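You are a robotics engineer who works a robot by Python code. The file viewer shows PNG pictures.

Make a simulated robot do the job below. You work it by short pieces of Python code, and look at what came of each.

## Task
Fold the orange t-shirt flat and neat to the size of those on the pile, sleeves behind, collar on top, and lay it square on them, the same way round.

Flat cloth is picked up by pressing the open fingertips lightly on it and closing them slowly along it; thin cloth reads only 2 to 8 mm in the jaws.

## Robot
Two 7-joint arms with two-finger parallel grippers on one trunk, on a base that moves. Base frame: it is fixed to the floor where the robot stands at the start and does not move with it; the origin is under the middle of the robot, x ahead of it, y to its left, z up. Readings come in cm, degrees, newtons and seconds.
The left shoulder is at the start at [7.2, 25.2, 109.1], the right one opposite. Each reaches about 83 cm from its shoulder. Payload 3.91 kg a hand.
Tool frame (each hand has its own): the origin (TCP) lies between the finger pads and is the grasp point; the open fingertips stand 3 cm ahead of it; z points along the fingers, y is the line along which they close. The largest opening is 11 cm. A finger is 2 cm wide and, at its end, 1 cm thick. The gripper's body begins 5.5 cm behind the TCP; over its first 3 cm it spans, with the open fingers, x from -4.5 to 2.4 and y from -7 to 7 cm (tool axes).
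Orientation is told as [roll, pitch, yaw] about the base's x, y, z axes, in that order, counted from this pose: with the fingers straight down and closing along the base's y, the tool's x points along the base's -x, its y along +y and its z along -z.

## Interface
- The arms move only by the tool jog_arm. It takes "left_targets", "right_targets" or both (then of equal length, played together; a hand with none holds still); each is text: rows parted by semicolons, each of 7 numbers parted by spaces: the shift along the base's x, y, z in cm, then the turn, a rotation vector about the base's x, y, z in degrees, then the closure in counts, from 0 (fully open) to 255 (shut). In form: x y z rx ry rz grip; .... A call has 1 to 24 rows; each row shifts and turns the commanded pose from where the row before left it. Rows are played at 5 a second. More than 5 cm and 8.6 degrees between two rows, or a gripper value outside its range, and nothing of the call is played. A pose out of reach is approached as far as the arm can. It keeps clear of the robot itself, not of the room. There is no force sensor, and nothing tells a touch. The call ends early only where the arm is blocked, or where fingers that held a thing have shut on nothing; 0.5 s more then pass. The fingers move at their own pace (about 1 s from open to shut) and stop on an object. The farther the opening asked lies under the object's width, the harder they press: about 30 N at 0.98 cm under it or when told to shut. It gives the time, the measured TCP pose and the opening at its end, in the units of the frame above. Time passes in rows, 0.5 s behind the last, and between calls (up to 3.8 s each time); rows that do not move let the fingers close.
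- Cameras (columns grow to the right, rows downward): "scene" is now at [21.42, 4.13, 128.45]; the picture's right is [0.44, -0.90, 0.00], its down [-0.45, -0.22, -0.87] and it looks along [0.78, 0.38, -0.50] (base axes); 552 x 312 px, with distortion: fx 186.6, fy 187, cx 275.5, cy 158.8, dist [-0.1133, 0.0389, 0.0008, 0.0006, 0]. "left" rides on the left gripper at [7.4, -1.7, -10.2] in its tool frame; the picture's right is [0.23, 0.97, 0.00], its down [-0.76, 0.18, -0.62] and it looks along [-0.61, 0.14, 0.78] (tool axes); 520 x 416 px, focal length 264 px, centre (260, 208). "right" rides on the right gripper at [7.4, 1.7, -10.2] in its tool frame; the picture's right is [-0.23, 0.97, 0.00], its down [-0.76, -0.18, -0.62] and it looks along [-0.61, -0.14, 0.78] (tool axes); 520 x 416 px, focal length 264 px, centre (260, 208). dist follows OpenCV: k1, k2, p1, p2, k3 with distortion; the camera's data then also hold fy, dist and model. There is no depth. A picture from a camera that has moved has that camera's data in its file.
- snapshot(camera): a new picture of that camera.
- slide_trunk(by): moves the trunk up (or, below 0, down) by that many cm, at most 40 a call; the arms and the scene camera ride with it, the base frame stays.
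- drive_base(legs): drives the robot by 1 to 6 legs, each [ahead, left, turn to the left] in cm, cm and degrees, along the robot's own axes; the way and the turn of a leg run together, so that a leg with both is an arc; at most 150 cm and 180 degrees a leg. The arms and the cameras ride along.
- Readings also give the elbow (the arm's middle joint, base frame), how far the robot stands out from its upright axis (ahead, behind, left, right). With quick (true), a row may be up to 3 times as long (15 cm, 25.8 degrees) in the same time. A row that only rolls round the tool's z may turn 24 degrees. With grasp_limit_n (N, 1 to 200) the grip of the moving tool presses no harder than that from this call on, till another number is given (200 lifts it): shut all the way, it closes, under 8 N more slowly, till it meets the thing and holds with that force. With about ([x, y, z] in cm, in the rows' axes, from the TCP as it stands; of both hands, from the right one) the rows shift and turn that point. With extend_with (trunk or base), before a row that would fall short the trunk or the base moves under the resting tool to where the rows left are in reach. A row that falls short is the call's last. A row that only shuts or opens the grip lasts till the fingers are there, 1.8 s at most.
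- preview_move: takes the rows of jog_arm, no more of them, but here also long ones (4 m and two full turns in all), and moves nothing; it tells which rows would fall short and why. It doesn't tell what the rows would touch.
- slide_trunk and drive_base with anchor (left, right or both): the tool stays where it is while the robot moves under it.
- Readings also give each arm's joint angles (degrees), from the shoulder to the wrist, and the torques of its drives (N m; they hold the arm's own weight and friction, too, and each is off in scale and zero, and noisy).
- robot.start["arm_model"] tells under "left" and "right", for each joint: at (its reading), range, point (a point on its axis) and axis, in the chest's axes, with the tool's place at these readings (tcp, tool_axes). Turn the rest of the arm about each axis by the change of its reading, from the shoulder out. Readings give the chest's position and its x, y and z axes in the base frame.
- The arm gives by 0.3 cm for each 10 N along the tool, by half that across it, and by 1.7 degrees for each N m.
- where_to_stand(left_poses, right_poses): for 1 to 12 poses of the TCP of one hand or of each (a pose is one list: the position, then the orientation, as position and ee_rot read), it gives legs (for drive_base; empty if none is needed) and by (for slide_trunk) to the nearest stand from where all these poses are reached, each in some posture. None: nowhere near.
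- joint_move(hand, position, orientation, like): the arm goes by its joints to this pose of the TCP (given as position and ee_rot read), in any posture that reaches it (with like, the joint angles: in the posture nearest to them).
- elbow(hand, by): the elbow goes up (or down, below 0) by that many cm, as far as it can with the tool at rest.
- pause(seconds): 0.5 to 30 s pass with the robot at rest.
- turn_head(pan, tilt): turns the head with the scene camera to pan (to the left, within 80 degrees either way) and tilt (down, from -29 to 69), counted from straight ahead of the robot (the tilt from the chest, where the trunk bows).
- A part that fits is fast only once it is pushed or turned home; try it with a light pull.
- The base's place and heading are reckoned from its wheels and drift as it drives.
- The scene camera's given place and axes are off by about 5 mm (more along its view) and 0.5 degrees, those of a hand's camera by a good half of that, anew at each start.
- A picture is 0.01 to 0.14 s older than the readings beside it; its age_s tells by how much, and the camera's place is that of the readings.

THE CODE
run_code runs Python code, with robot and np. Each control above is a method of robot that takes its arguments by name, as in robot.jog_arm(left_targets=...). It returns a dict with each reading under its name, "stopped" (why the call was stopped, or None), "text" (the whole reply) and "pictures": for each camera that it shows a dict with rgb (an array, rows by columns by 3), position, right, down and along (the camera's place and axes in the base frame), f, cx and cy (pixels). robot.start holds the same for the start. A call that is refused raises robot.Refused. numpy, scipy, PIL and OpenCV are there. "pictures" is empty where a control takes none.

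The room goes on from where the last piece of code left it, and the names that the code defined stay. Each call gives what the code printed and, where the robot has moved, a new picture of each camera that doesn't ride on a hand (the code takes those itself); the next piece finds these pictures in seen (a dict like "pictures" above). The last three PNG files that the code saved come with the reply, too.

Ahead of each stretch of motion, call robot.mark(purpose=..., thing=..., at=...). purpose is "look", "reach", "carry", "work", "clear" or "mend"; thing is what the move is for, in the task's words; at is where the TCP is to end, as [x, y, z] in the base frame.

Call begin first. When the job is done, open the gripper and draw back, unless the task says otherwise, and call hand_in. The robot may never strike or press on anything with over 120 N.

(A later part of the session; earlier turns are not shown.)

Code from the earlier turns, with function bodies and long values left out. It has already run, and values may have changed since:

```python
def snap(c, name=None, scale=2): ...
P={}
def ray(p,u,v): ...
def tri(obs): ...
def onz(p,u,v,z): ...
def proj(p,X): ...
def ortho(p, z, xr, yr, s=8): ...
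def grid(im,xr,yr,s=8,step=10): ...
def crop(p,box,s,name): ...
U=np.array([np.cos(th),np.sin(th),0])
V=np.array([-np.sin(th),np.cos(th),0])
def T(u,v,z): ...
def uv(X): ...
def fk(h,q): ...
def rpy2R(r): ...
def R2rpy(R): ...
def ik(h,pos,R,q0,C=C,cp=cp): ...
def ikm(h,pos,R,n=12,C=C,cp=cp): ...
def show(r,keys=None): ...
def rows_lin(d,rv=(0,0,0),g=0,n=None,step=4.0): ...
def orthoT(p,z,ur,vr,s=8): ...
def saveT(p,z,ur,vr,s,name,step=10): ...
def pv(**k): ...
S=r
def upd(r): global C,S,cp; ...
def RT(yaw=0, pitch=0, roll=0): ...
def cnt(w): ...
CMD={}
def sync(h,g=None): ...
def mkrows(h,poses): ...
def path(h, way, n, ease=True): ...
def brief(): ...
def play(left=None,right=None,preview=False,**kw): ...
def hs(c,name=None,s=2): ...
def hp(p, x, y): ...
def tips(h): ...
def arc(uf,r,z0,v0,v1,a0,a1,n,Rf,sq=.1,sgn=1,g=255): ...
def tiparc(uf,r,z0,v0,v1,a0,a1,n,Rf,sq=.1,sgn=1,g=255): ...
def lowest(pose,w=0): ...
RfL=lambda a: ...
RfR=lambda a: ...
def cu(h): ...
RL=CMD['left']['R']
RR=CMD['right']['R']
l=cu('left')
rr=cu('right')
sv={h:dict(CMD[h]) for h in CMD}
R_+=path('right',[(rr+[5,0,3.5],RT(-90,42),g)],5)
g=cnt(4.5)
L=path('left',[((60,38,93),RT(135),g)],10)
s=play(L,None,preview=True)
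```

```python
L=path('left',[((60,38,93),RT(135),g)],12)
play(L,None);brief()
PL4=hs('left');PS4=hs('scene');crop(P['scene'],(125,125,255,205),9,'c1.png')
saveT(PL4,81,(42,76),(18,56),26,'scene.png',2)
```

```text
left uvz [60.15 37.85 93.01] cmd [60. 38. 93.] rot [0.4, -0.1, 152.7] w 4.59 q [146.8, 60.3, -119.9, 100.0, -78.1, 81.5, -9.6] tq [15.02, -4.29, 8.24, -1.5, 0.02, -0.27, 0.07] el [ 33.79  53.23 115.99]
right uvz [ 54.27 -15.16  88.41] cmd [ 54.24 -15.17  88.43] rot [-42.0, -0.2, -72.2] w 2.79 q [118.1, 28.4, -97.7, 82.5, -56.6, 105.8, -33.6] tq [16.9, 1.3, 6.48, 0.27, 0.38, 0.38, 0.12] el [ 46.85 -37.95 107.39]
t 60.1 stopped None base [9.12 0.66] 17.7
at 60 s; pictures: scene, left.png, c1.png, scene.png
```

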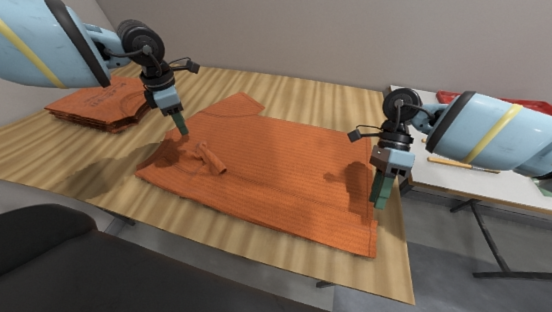

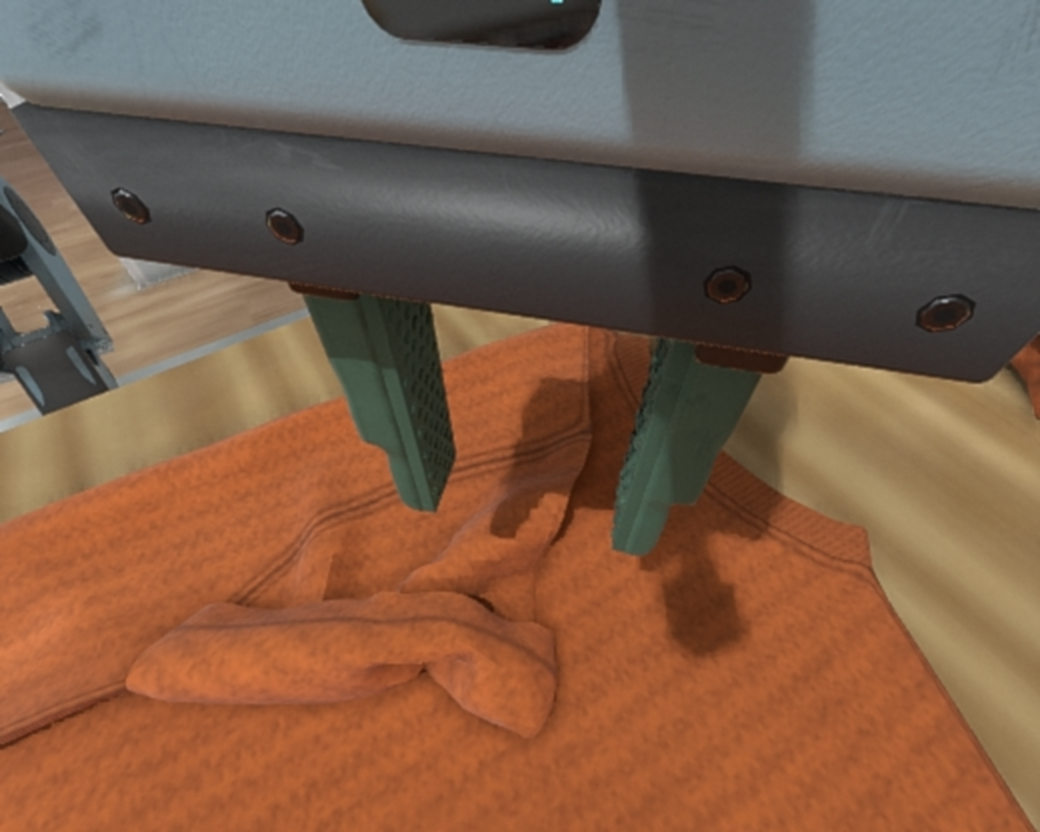

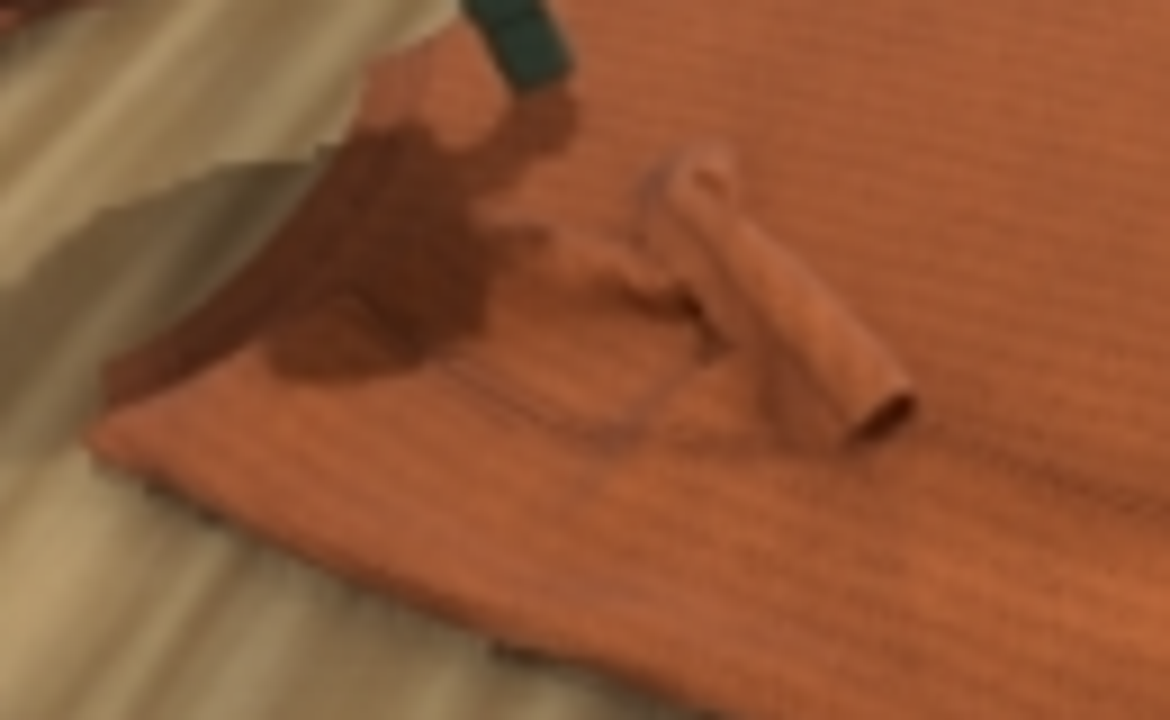

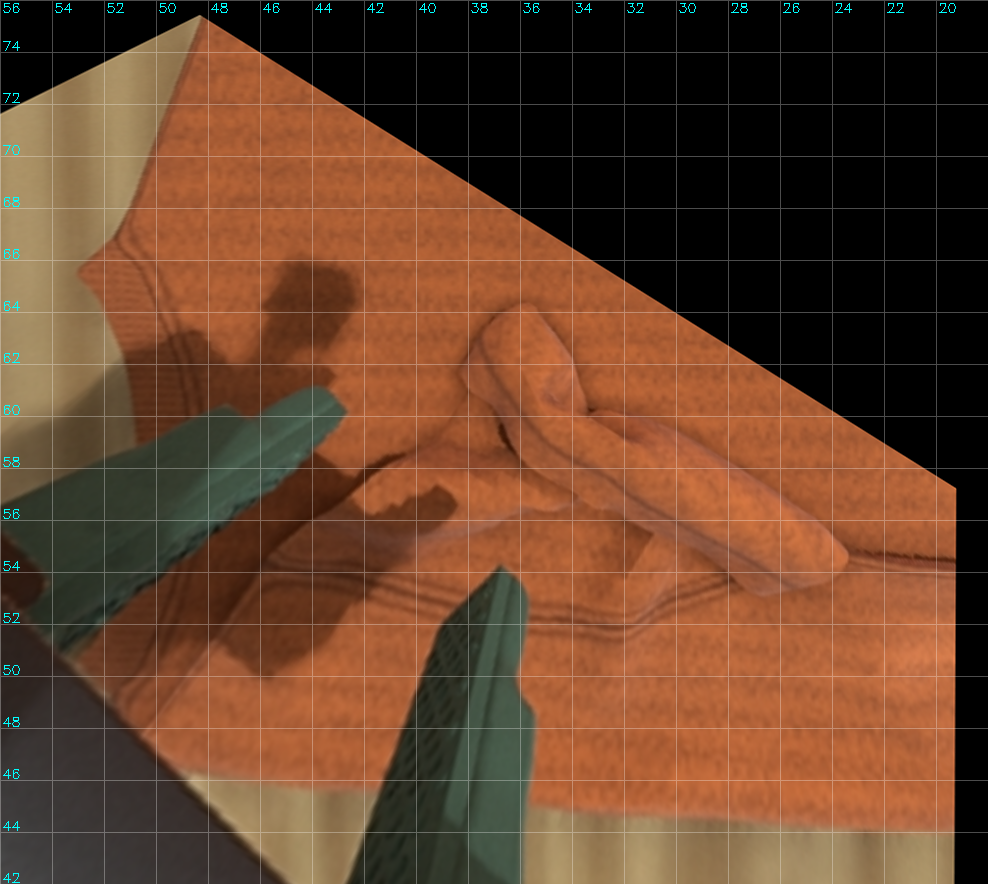

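```python
for a,b in [((868,527),None)]: print(uv(onz(PL4,*hp(PL4,*a),80.2)))
robot.mark(purpose='mend',thing='shoulder end of the near fold',at=list(T(50.5,43,83.5)))
g=cnt(0.8)
L=path('left',[((52,42,86.5),RT(143),g),((50.5,43,83.7),RT(143),g)],8)
play(L,None);brief()
PL5=hs('left')
```

```text
[65.52 53.93 80.2 ]
left uvz [50.63 42.87 83.61] cmd [50.5 43.  83.7] rot [0.3, 0.2, 160.4] w 0.84 q [141.0, 79.7, -124.5, 116.1, -92.7, 75.5, -1.7] tq [10.97, -3.92, 8.17, 0.41, -0.05, -0.1, 0.06] el [ 24.83  58.01 110.38]
right uvz [ 54.27 -15.17  88.4 ] cmd [ 54.24 -15.17  88.43] rot [-42.0, -0.2, -72.2] w 2.79 q [118.1, 28.4, -97.7, 82.5, -56.6, 105.8, -33.6] tq [16.9, 0.38, 6.53, -0.17, 0.42, 0.38, 0.15] el [ 46.85 -37.95 107.39]
t 62.3 stopped None base [9.11 0.67] 17.7
at 62 s; pictures: scene, left.png
```

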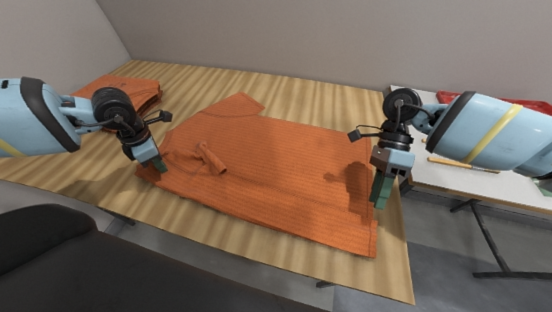

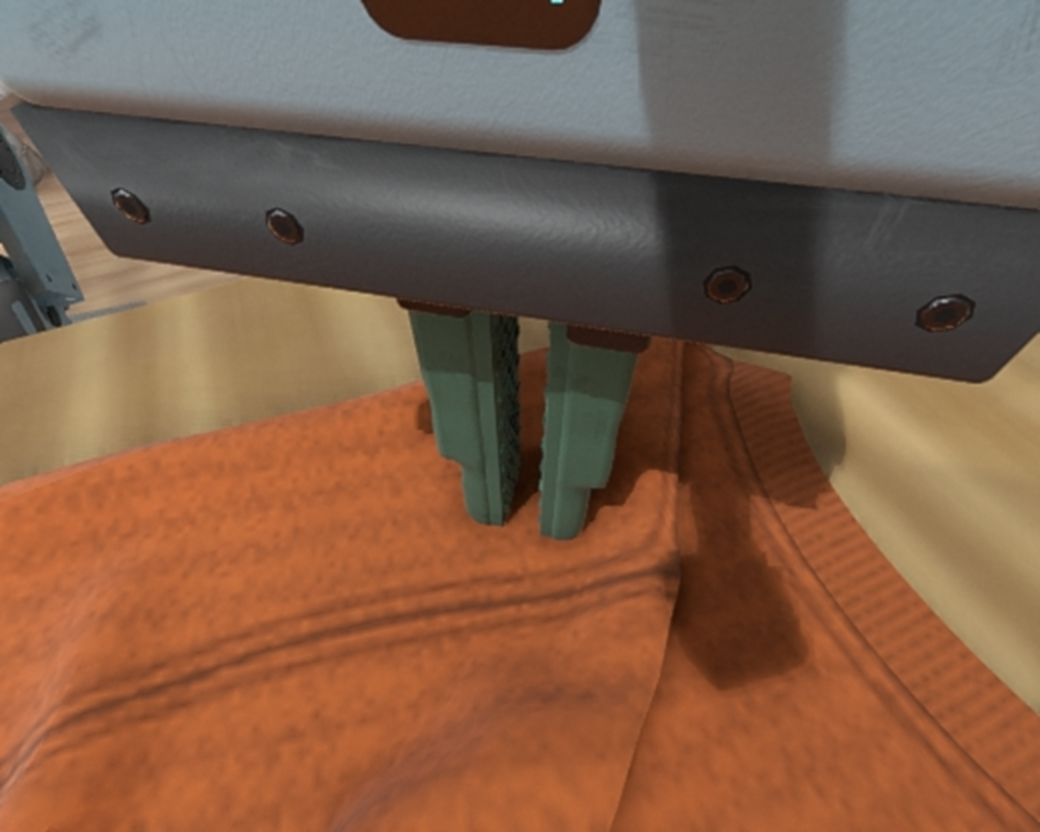

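```python
L=path('left',[((50.5,43,83.35),RT(143),g)],2)
play(L,None);brief()
PL6=hs('left')
```

```text
left uvz [50.59 42.87 83.33] cmd [50.5  43.   83.35] rot [0.3, 0.2, 160.4] w 0.84 q [140.6, 79.6, -124.6, 116.0, -93.0, 75.0, -1.7] tq [9.38, -4.71, 7.19, -0.14, -0.08, -0.27, 0.1] el [ 24.82  57.99 110.3 ]
right uvz [ 54.26 -15.16  88.41] cmd [ 54.24 -15.17  88.43] rot [-42.0, -0.2, -72.2] w 2.79 q [118.1, 28.4, -97.7, 82.5, -56.6, 105.8, -33.6] tq [16.98, 0.95, 6.98, 0.23, 0.44, 0.38, 0.15] el [ 46.85 -37.95 107.39]
t 63.2 stopped None base [9.11 0.67] 17.7
at 63 s; pictures: scene, left.png
```

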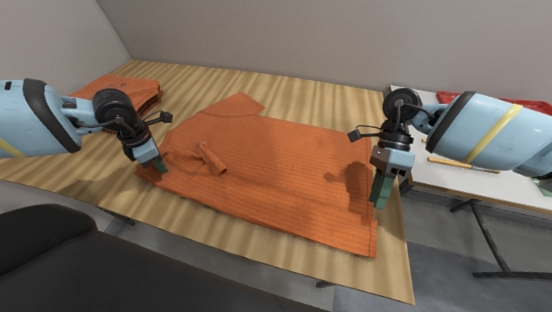

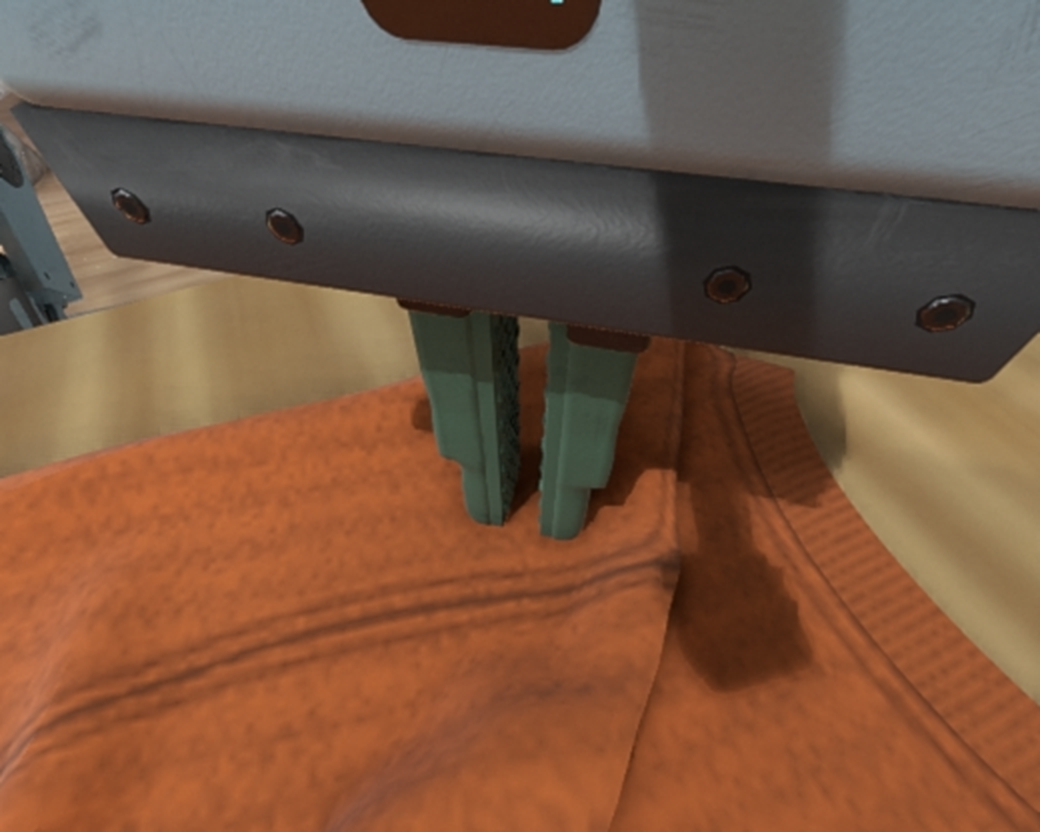

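```python
L=path('left',[((48.0,43.2,83.38),RT(143),g)],4)
play(L,None);brief()
PL7=hs('left');hs('scene');saveT(P['scene'],80.5,(25,105),(-25,60),12,'scene.png',5)
```

```text
left uvz [48.16 43.07 83.39] cmd [48.   43.2  83.38] rot [0.3, 0.3, 160.4] w 0.84 q [140.7, 84.3, -123.9, 120.6, -95.0, 76.9, -1.1] tq [8.48, -4.9, 7.12, 0.49, -0.04, -0.23, 0.09] el [ 22.29  58.59 109.5 ]
right uvz [ 54.27 -15.17  88.4 ] cmd [ 54.24 -15.17  88.43] rot [-42.0, -0.2, -72.2] w 2.79 q [118.1, 28.4, -97.7, 82.5, -56.6, 105.8, -33.6] tq [17.09, 0.6, 6.55, 0.03, 0.36, 0.39, 0.11] el [ 46.85 -37.95 107.39]
t 64.4 stopped None base [9.11 0.67] 17.7
at 65 s; pictures: scene, left.png, scene.png
```

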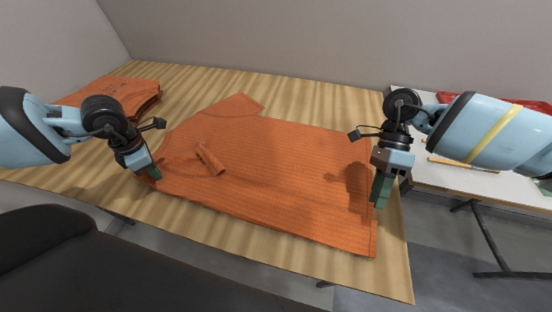

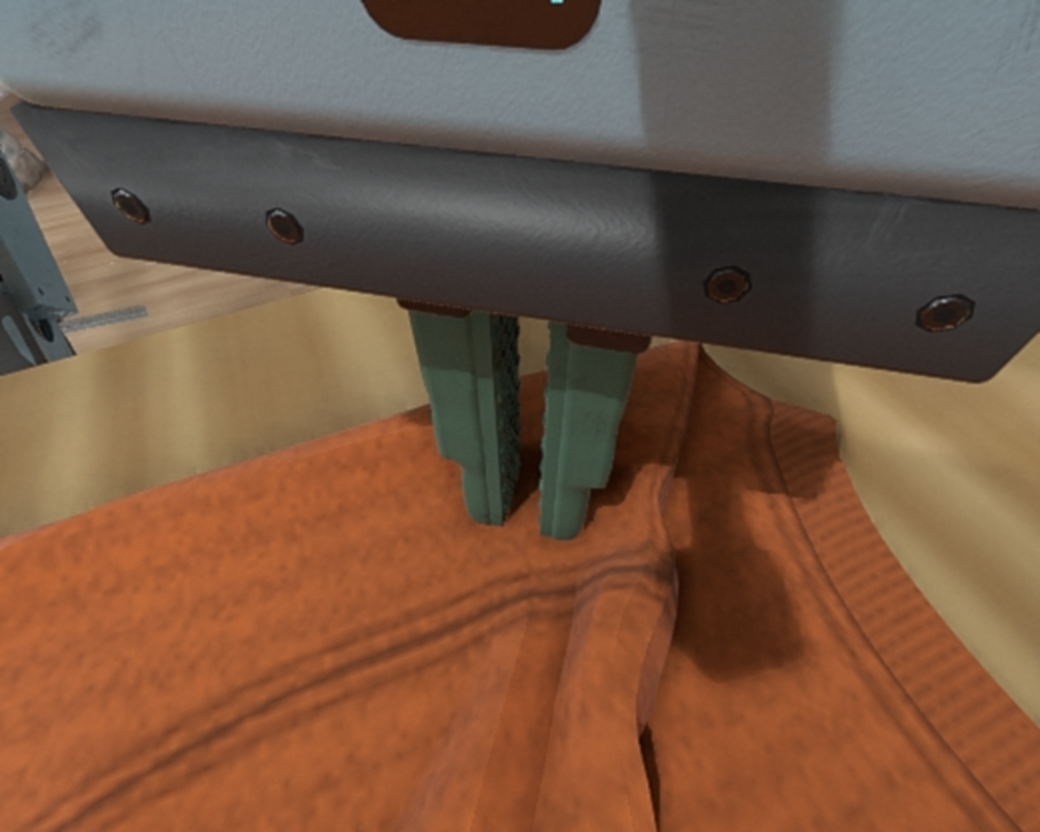

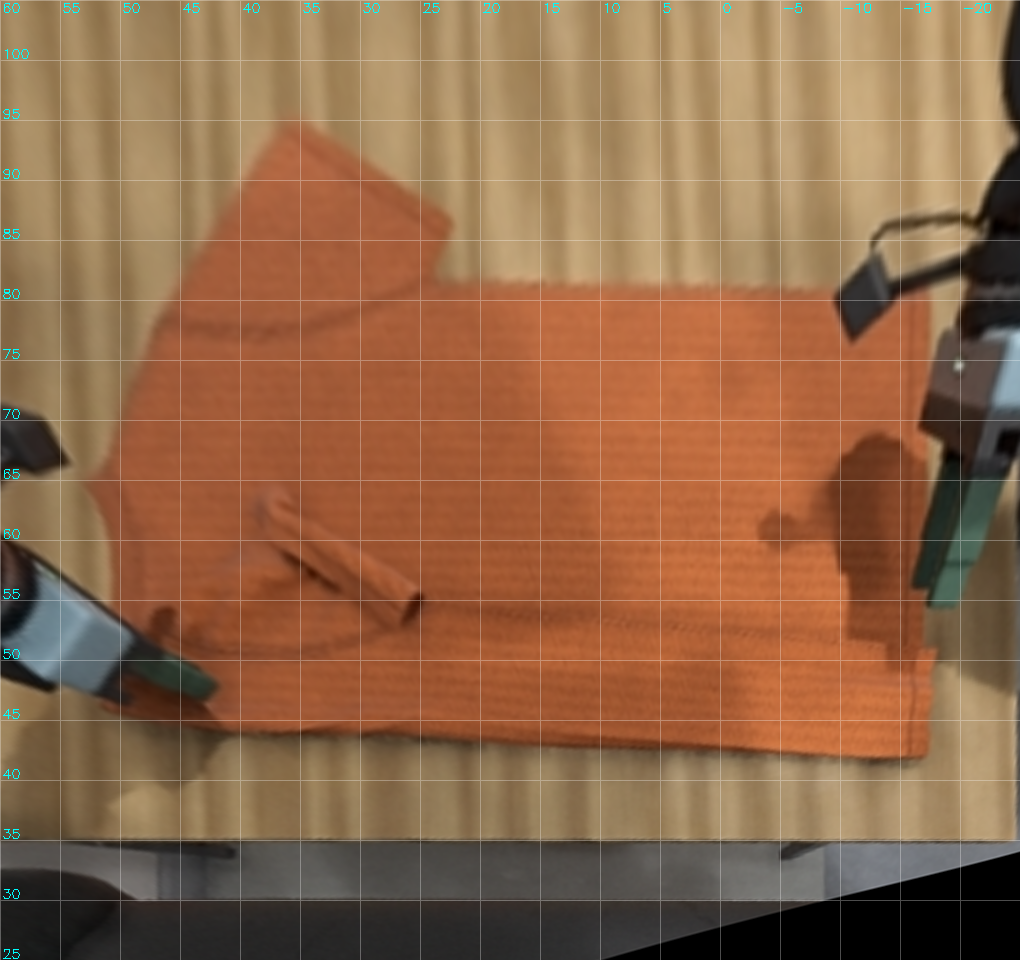

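```python
L=path('left',[((46.5,43.7,83.4),RT(143),g)],3)
L+=[(T(47.3,43,85),RT(143),cnt(1.5))]
play(L,None)
L=path('left',[((51,39,88),RT(143),cnt(6)),((53.5,35,88),RT(143),cnt(8))],5)
play(L,None);brief()
PL8=hs('left');hs('scene');saveT(P['scene'],80.5,(25,105),(-25,60),12,'scene.png',5)
saveT(PL8,81,(38,72),(18,56),26,'c1.png',2)
```

```text
left uvz [53.67 34.87 87.98] cmd [53.5 35.  88. ] rot [0.0, 0.0, 160.8] w 7.98 q [139.3, 67.3, -116.2, 117.1, -87.5, 78.9, 11.0] tq [12.79, -3.07, 8.11, -0.16, -0.17, -0.29, 0.03] el [ 31.21  55.33 112.71]
right uvz [ 54.27 -15.15  88.41] cmd [ 54.24 -15.17  88.43] rot [-42.0, -0.2, -72.2] w 2.79 q [118.1, 28.4, -97.7, 82.5, -56.6, 105.8, -33.6] tq [16.7, 1.04, 6.74, 0.22, 0.44, 0.31, 0.11] el [ 46.85 -37.95 107.39]
t 67.2 stopped None base [9.11 0.67] 17.7
at 67 s; pictures: scene, left.png, scene.png, c1.png
```

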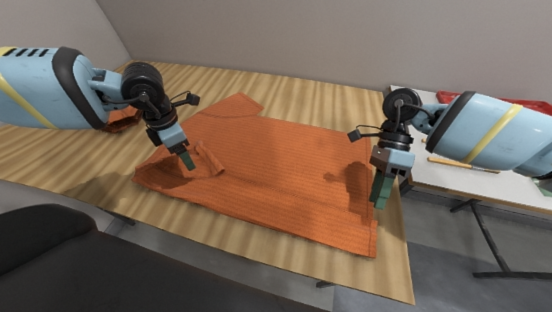

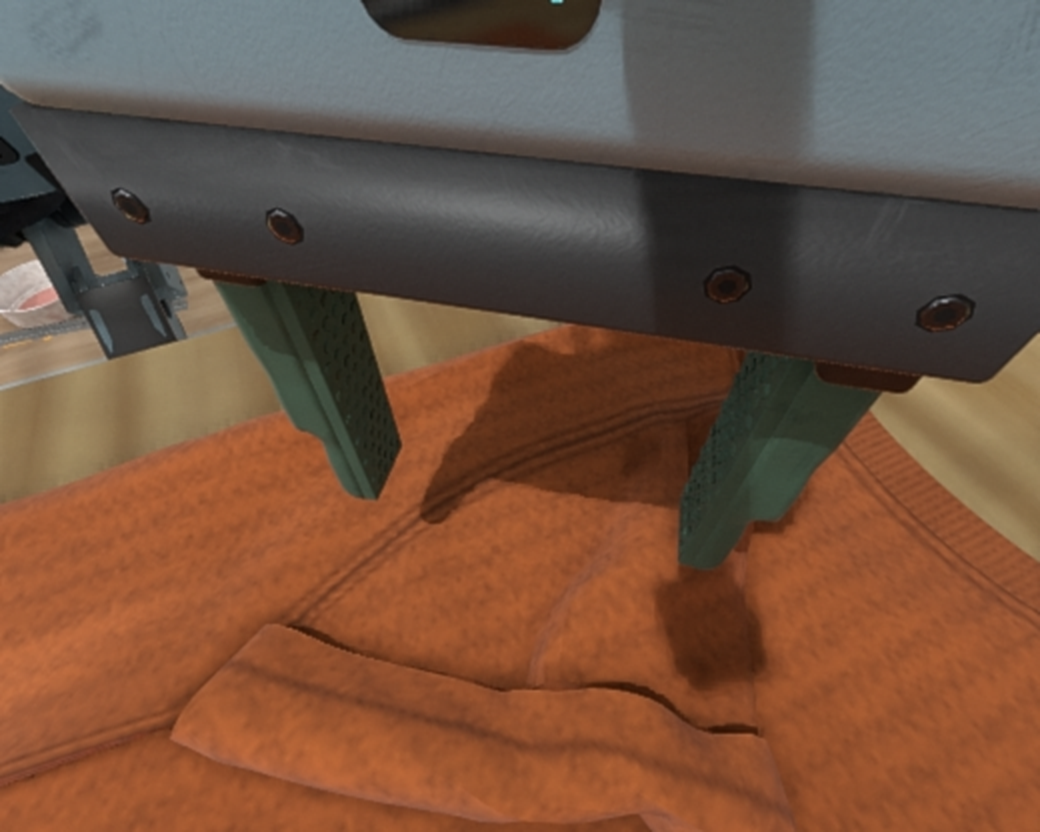

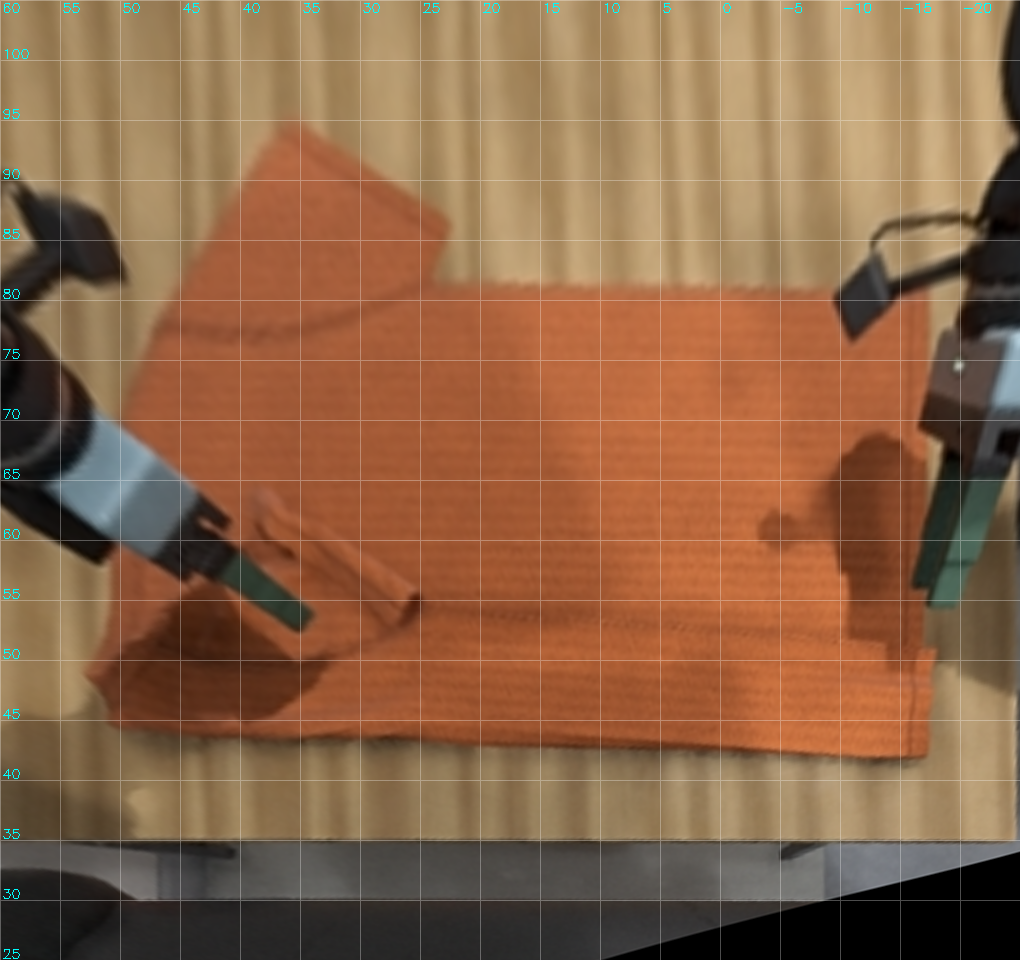

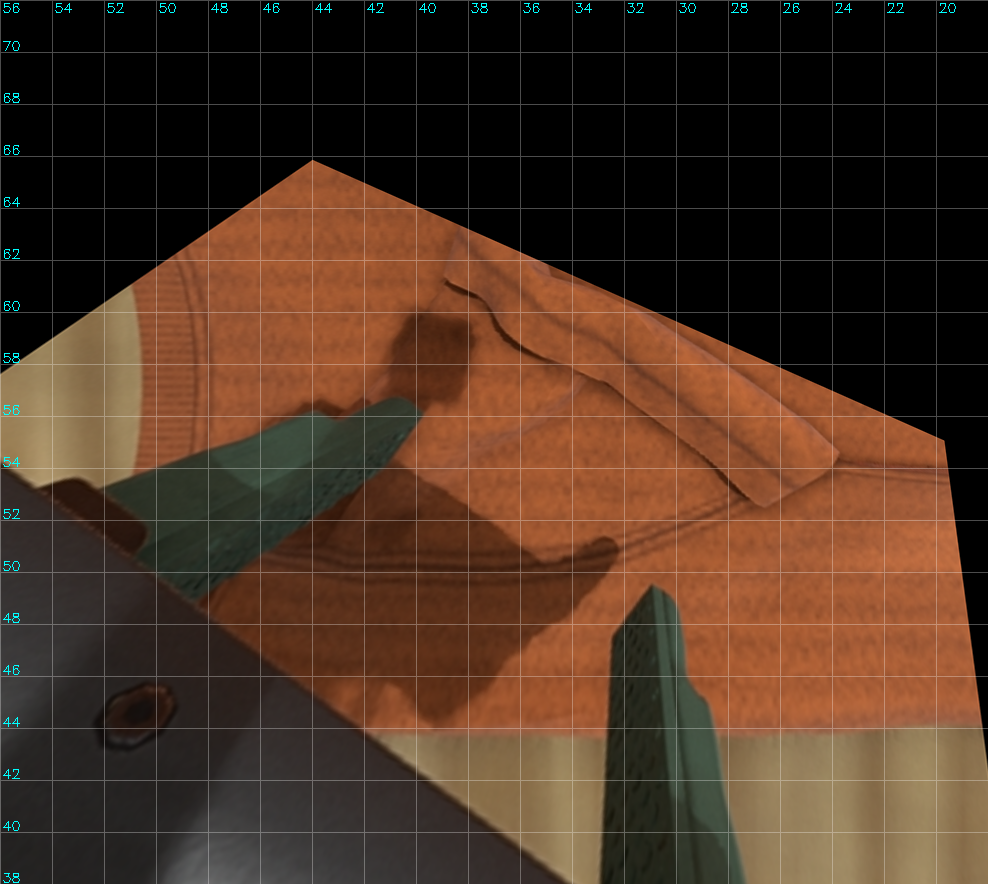

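```python
robot.mark(purpose='mend',thing='folded-back cuff of the near sleeve',at=list(T(63.5,28.3,84)))
g=cnt(8)
L=path('left',[((54.4,34.6,84.4),RT(144),g),((54.9,34.2,83.68),RT(144),g)],4)
sv=dict(CMD['left']);CMD['left']=dict(p=L[-1][0],R=L[-1][1],g=g)
L+=path('left',[((63.3,28.4,83.68),RT(144),g)],10,False)
CMD['left']=dict(p=L[-1][0],R=L[-1][1],g=g)
L+=path('left',[((65,27.5,85),RT(144),g),((66,28,90),RT(144),g)],4,False)
CMD['left']=sv
s=play(L,None,preview=True);print(s)
if 'every' in s:
    play(L,None);brief()
    PL9=hs('left');hs('scene');saveT(P['scene'],80.5,(25,105),(-25,60),12,'scene.png',5)
```

```text
every row is in reach
left uvz [66.17 27.88 90.01] cmd [66. 28. 90.] rot [0.1, -0.1, 161.6] w 7.98 q [135.2, 42.8, -112.3, 88.7, -78.6, 78.5, 6.5] tq [19.23, -1.9, 8.31, -1.64, -0.01, -0.1, 0.02] el [ 42.02  46.15 114.61]
right uvz [ 54.26 -15.16  88.41] cmd [ 54.24 -15.17  88.43] rot [-42.0, -0.2, -72.2] w 2.79 q [118.1, 28.4, -97.7, 82.5, -56.6, 105.8, -33.6] tq [17.07, 1.22, 6.22, 0.22, 0.38, 0.31, 0.14] el [ 46.85 -37.95 107.39]
t 71.3 stopped None base [9.11 0.67] 17.7
at 71 s; pictures: scene, left.png, scene.png
```

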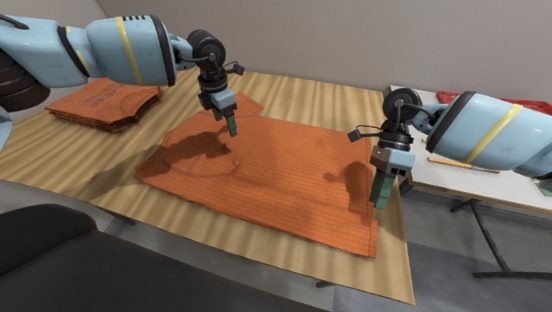

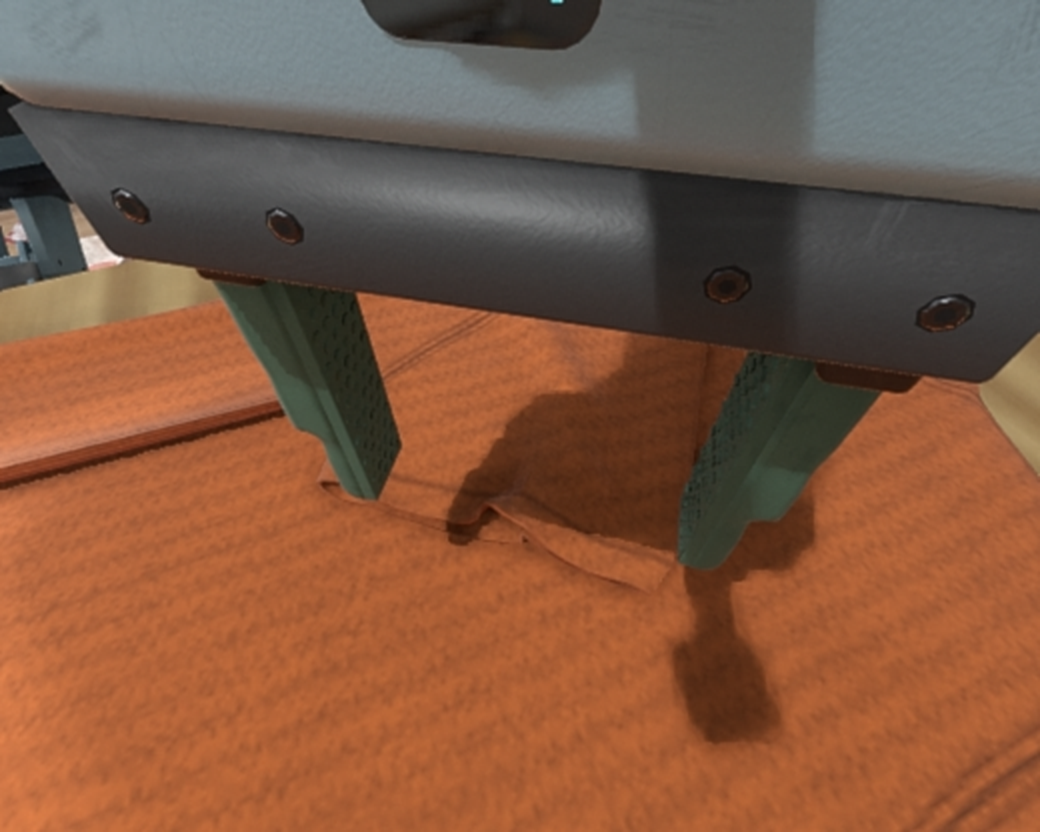

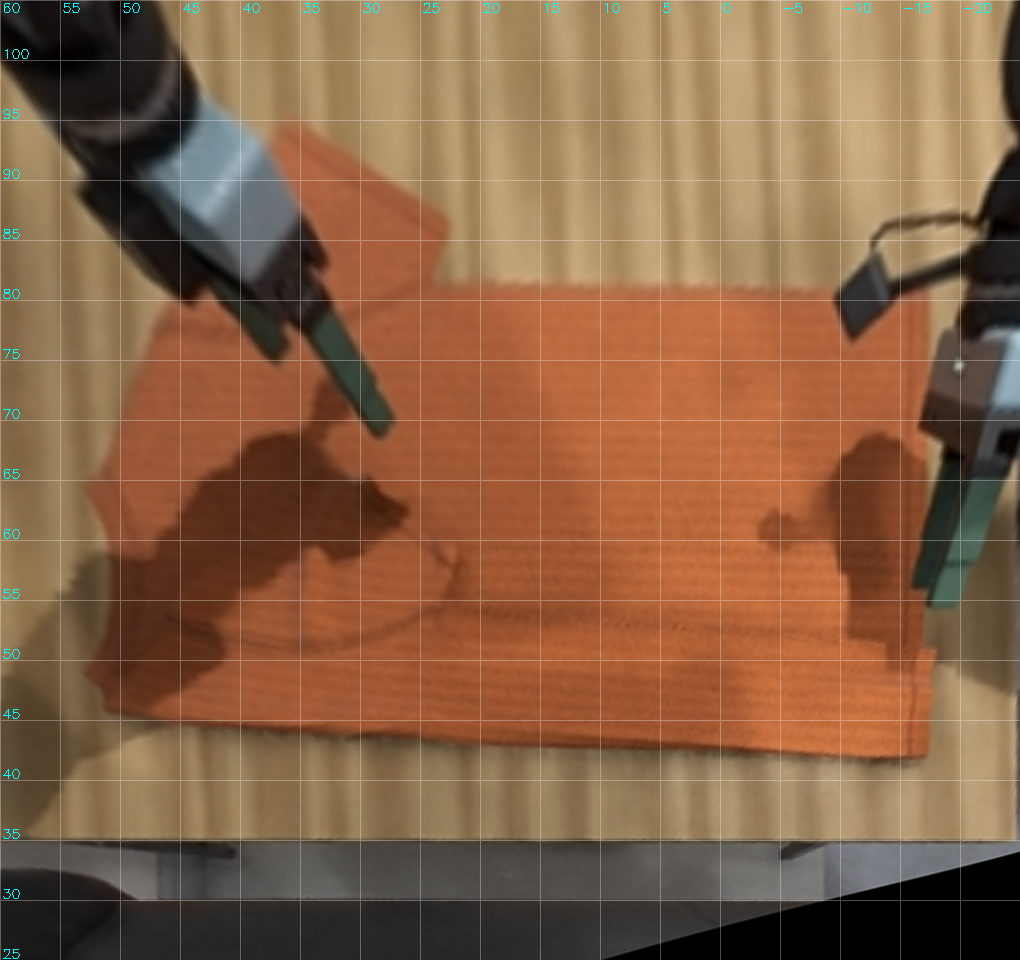

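```python
robot.mark(purpose='mend',thing='shoulder end of the near fold',at=list(T(50.5,43,83.5)))
g=cnt(5)
L=path('left',[((51.5,42.5,89.5),RT(170),g)],8)
s=play(L,None,preview=True);print(s)
if 'every' in s:
    play(L,None);brief()
    PL10=hs('left');saveT(PL10,80.5,(38,72),(22,60),26,'c1.png',2)
```

```text
every row is in reach
left uvz [51.69 42.45 89.52] cmd [51.5 42.5 89.5] rot [0.4, -0.1, -172.4] w 4.98 q [144.9, 79.1, -117.8, 115.6, -87.2, 84.5, 25.2] tq [10.7, -5.8, 8.23, -0.42, -0.03, -0.11, 0.11] el [ 25.09  57.79 111.3 ]
right uvz [ 54.26 -15.15  88.42] cmd [ 54.24 -15.17  88.43] rot [-42.0, -0.2, -72.3] w 2.79 q [118.4, 28.5, -97.6, 82.6, -56.5, 105.9, -33.4] tq [16.75, 0.53, 6.48, 0.39, 0.35, 0.37, 0.09] el [ 46.8  -38.04 107.31]
t 73.2 stopped None base [9.11 0.67] 17.7
at 73 s; pictures: scene, left.png, c1.png
```

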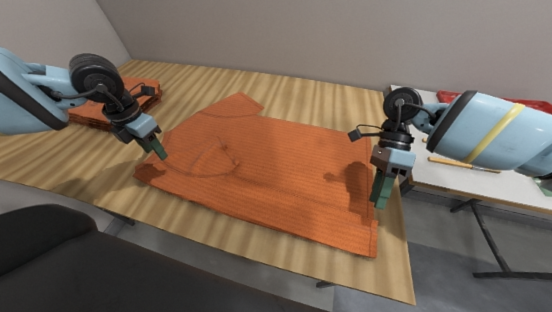

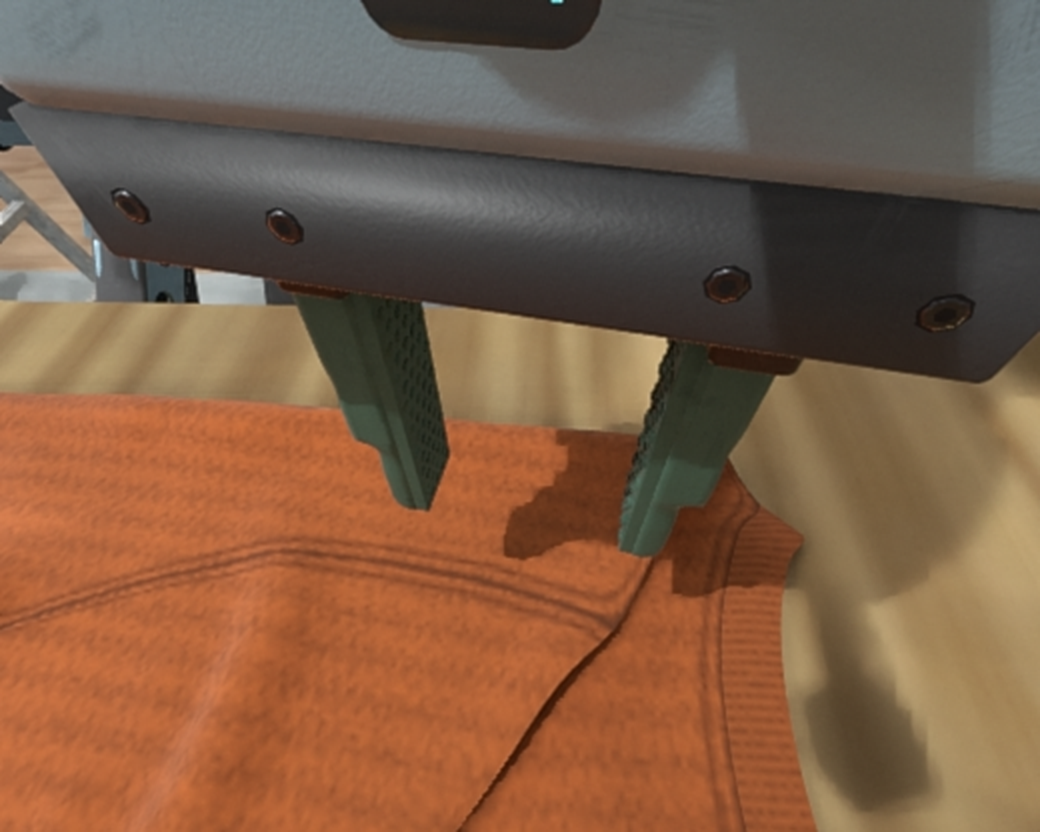

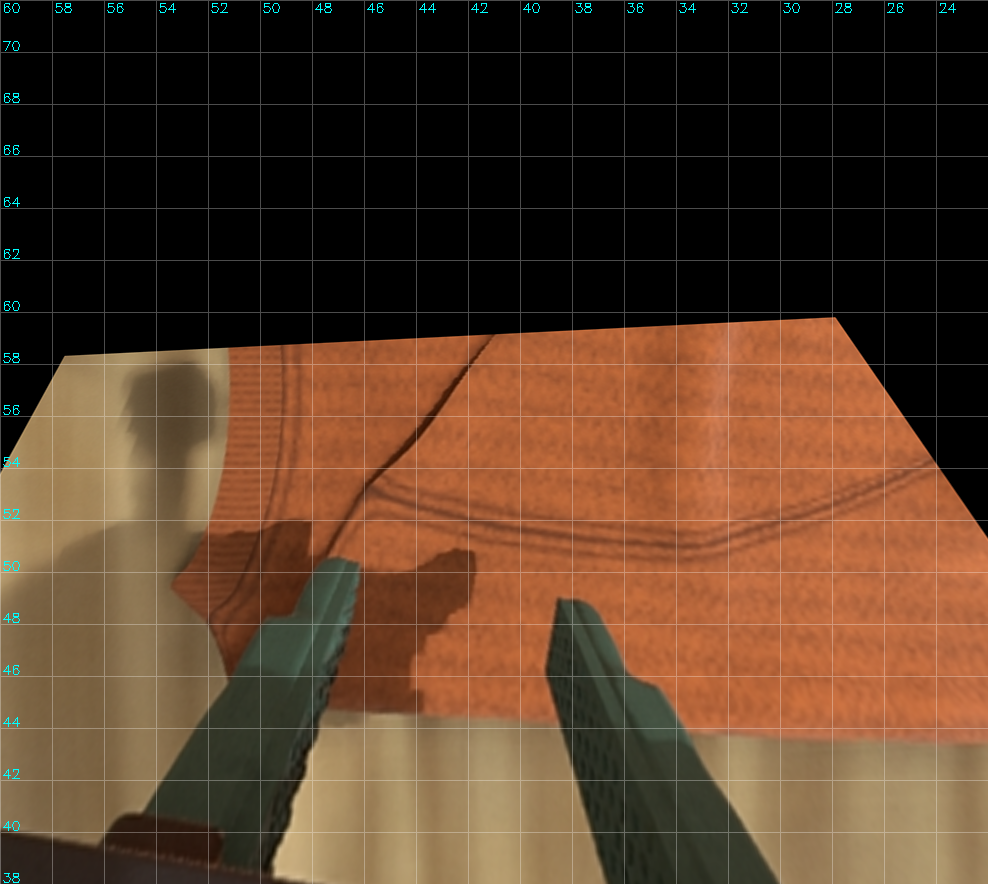

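```python
L=path('left',[((49.8,43.3,84.3),RT(172),g),((49.6,43.4,83.42),RT(172),g)],5)
play(L,None);brief()
L=path('left',[((46.5,44.0,83.44),RT(182),g)],6,False)
play(L,None);brief()
L=path('left',[((46.7,44.0,85),RT(182),g),((51,43,89.5),RT(175),g)],4)
play(L,None)
PL11=hs('left');saveT(PL11,80.5,(38,72),(22,60),26,'c1.png',2)
hs('scene');saveT(P['scene'],80.5,(25,105),(-25,60),12,'scene.png',5)
```

```text
left uvz [49.77 43.26 83.38] cmd [49.6  43.4  83.42] rot [0.2, 0.0, -170.4] w 4.98 q [137.6, 81.9, -120.4, 117.5, -94.0, 76.9, 27.3] tq [9.84, -3.99, 7.59, 0.19, 0.0, -0.13, 0.12] el [ 23.73  58.24 109.5 ]
right uvz [ 54.26 -15.16  88.41] cmd [ 54.24 -15.17  88.43] rot [-42.0, -0.2, -72.2] w 2.79 q [118.4, 28.5, -97.6, 82.6, -56.5, 105.9, -33.4] tq [16.93, 0.71, 6.43, -0.15, 0.41, 0.33, 0.09] el [ 46.8  -38.04 107.31]
t 74.6 stopped None base [9.11 0.67] 17.7
left uvz [46.75 43.95 83.37] cmd [46.5  44.   83.44] rot [0.3, 0.0, -160.2] w 4.98 q [137.3, 88.1, -119.3, 122.4, -96.1, 78.9, 36.8] tq [7.82, -3.26, 7.51, 0.94, -0.04, 0.02, 0.15] el [ 20.35  58.79 108.5 ]
right uvz [ 54.26 -15.16  88.4 ] cmd [ 54.24 -15.17  88.43] rot [-42.0, -0.2, -72.2] w 2.79 q [118.4, 28.5, -97.6, 82.6, -56.5, 105.9, -33.4] tq [16.86, 0.85, 6.59, 0.08, 0.42, 0.41, 0.09] el [ 46.8  -38.04 107.31]
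t 76.3 stopped None base [9.11 0.67] 17.7
at 78 s; pictures: scene, left.png, c1.png, scene.png
```

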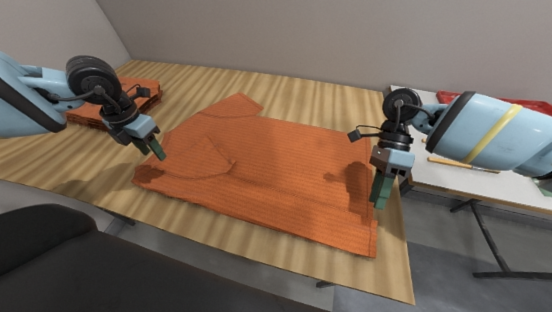

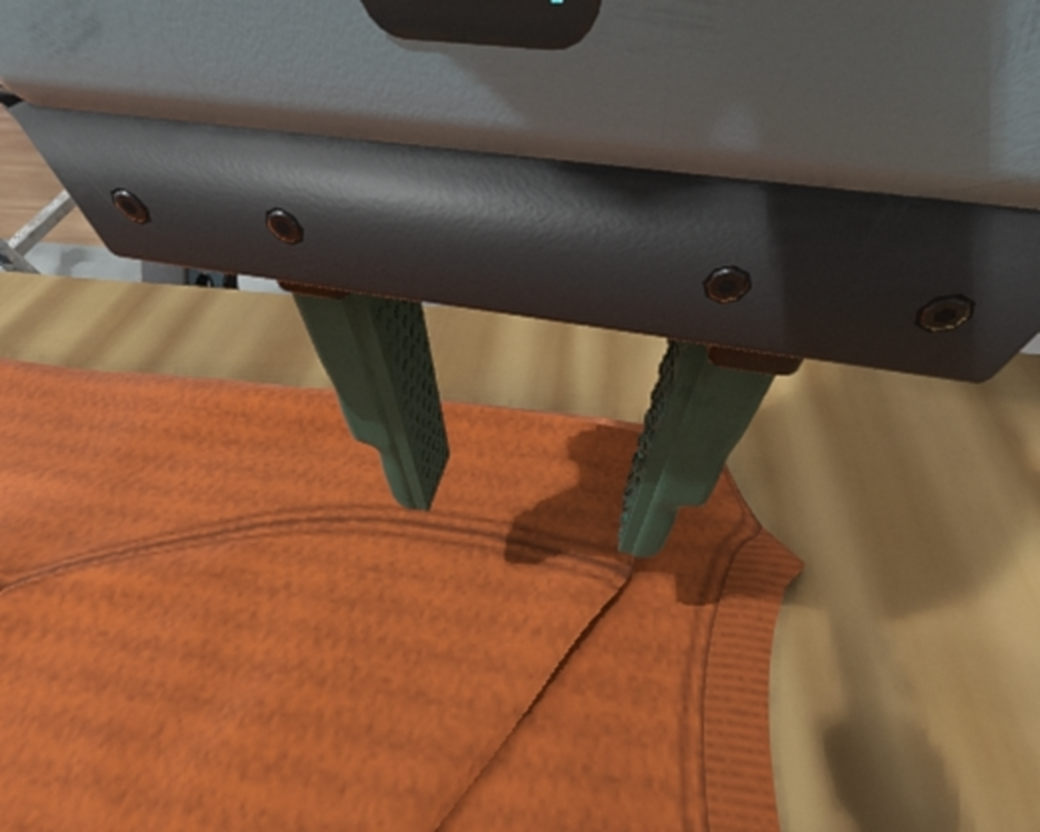

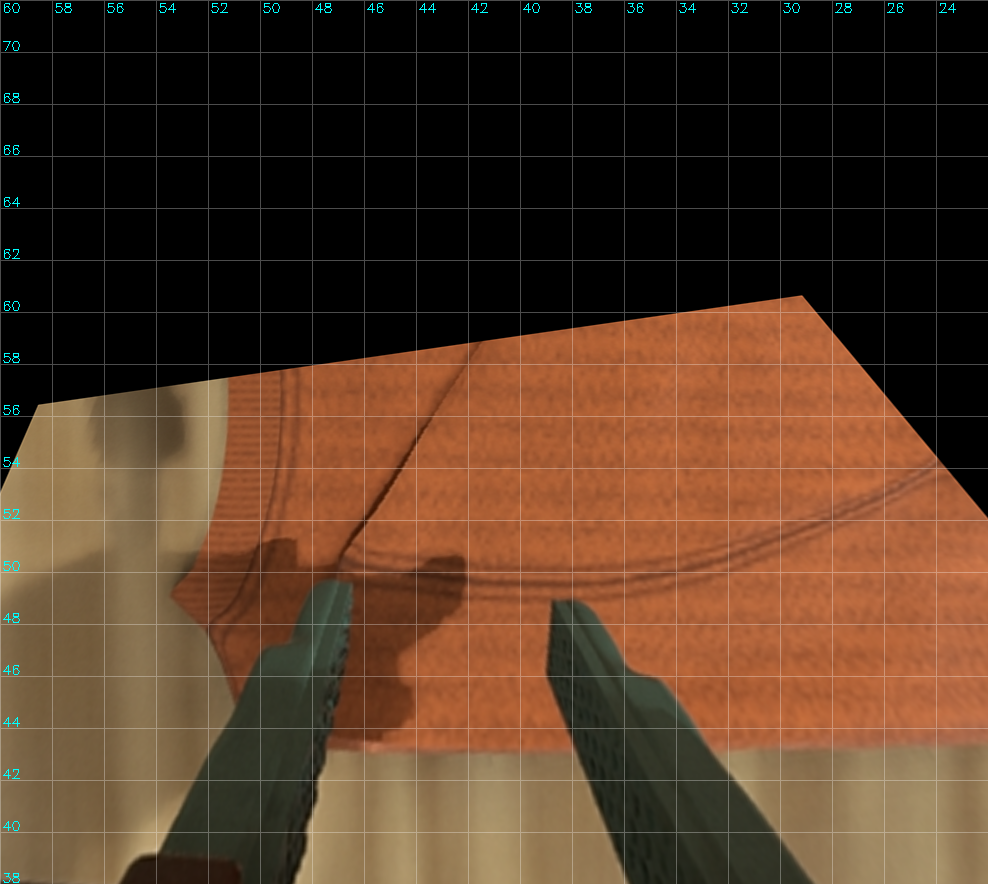

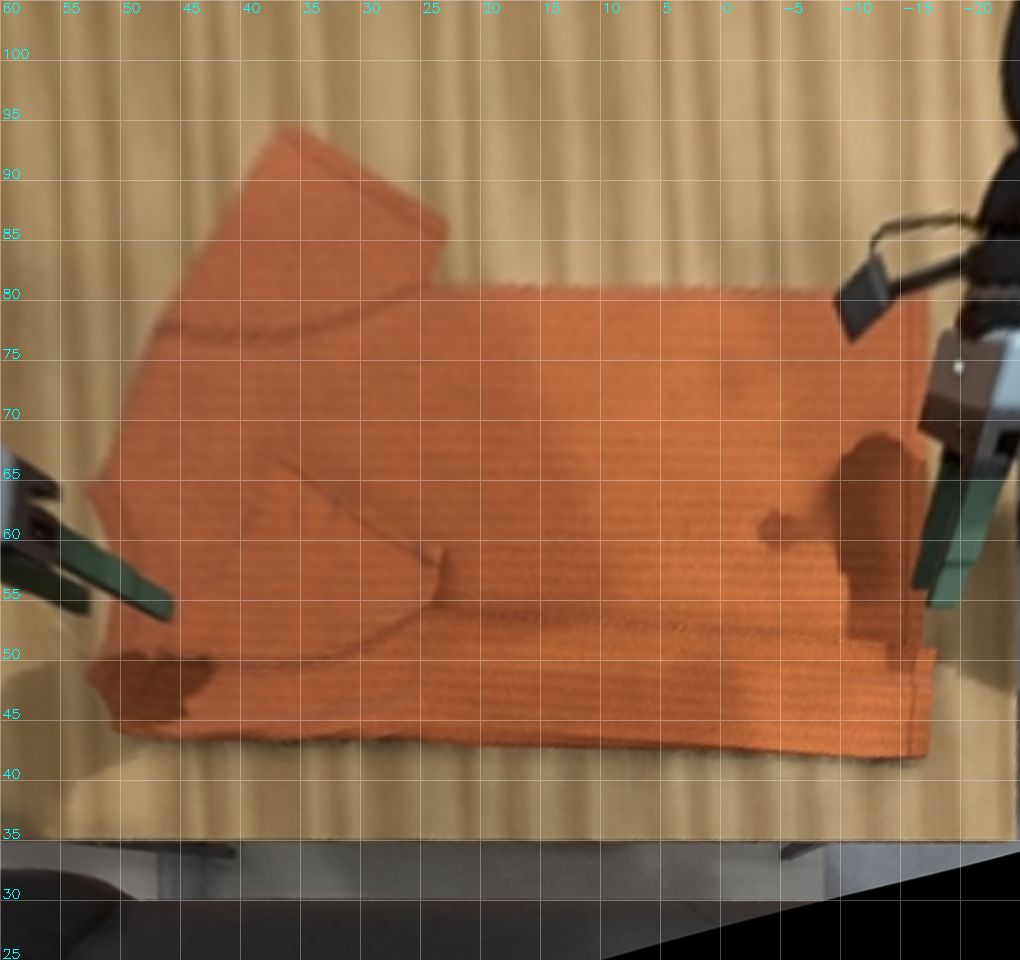

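```python
robot.mark(purpose='reach',thing='far sleeve tip and far hem corner of the orange t-shirt',at=list(T(92,35.5,89)))
upd(robot.drive_base(legs=[[15.5,6,0]]));sync('left');sync('right');brief()
if not S['stopped']:
    g=cnt(4.0)
    L=path('left',[((91.5,35.5,89),RT(90),g)],14)
    R_=path('right',[((78,-15.2,89),RT(-90),cnt(4.0))],14)
    s=play(L,R_,preview=True);print(s)
    if 'every' in s:
        play(L,R_);brief()
        PL12=hs('left');PR12=hs('right');hs('scene');saveT(P['scene'],80.3,(25,105),(-25,60),12,'scene.png',5)
```

```text
left uvz [67.04 48.95 89.41] cmd [67.04 48.95 89.41] rot [0.3, -0.1, -167.0] w 4.98 q [144.6, 80.3, -117.6, 116.1, -87.8, 84.8, 30.0] tq [10.73, -5.24, 8.25, -0.32, -0.01, -0.22, 0.05] el [ 40.22  64.07 111.09]
right uvz [70.15 -9.1  88.39] cmd [70.15 -9.1  88.39] rot [-42.1, -0.2, -72.2] w 2.79 q [118.1, 28.4, -97.7, 82.5, -56.6, 105.8, -33.6] tq [17.01, 0.52, 6.77, -0.27, 0.35, 0.41, 0.11] el [ 62.65 -31.87 107.4 ]
t 79.4 stopped None base [25.04  6.55] 17.7
every row is in reach
left uvz [91.47 35.51 89.05] cmd [91.5 35.5 89. ] rot [-0.1, 0.0, 107.9] w 4.08 q [127.1, 29.3, -107.0, 55.4, -77.3, 82.0, -65.5] tq [21.96, -0.1, 6.49, -1.28, 0.0, -0.15, 0.04] el [ 62.51  45.48 111.6 ]
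right uvz [ 78.06 -15.25  89.  ] cmd [ 78.  -15.2  89. ] rot [0.3, 0.0, -72.3] w 3.99 q [124.3, 42.8, -96.8, 99.5, -88.2, 85.2, -33.5] tq [15.56, 0.54, 7.28, -0.32, -0.11, -0.07, 0.13] el [ 58.52 -39.17 110.39]
t 82.6 stopped None base [25.09  6.57] 17.7
at 83 s; pictures: scene, left.png, right.png, scene.png
```

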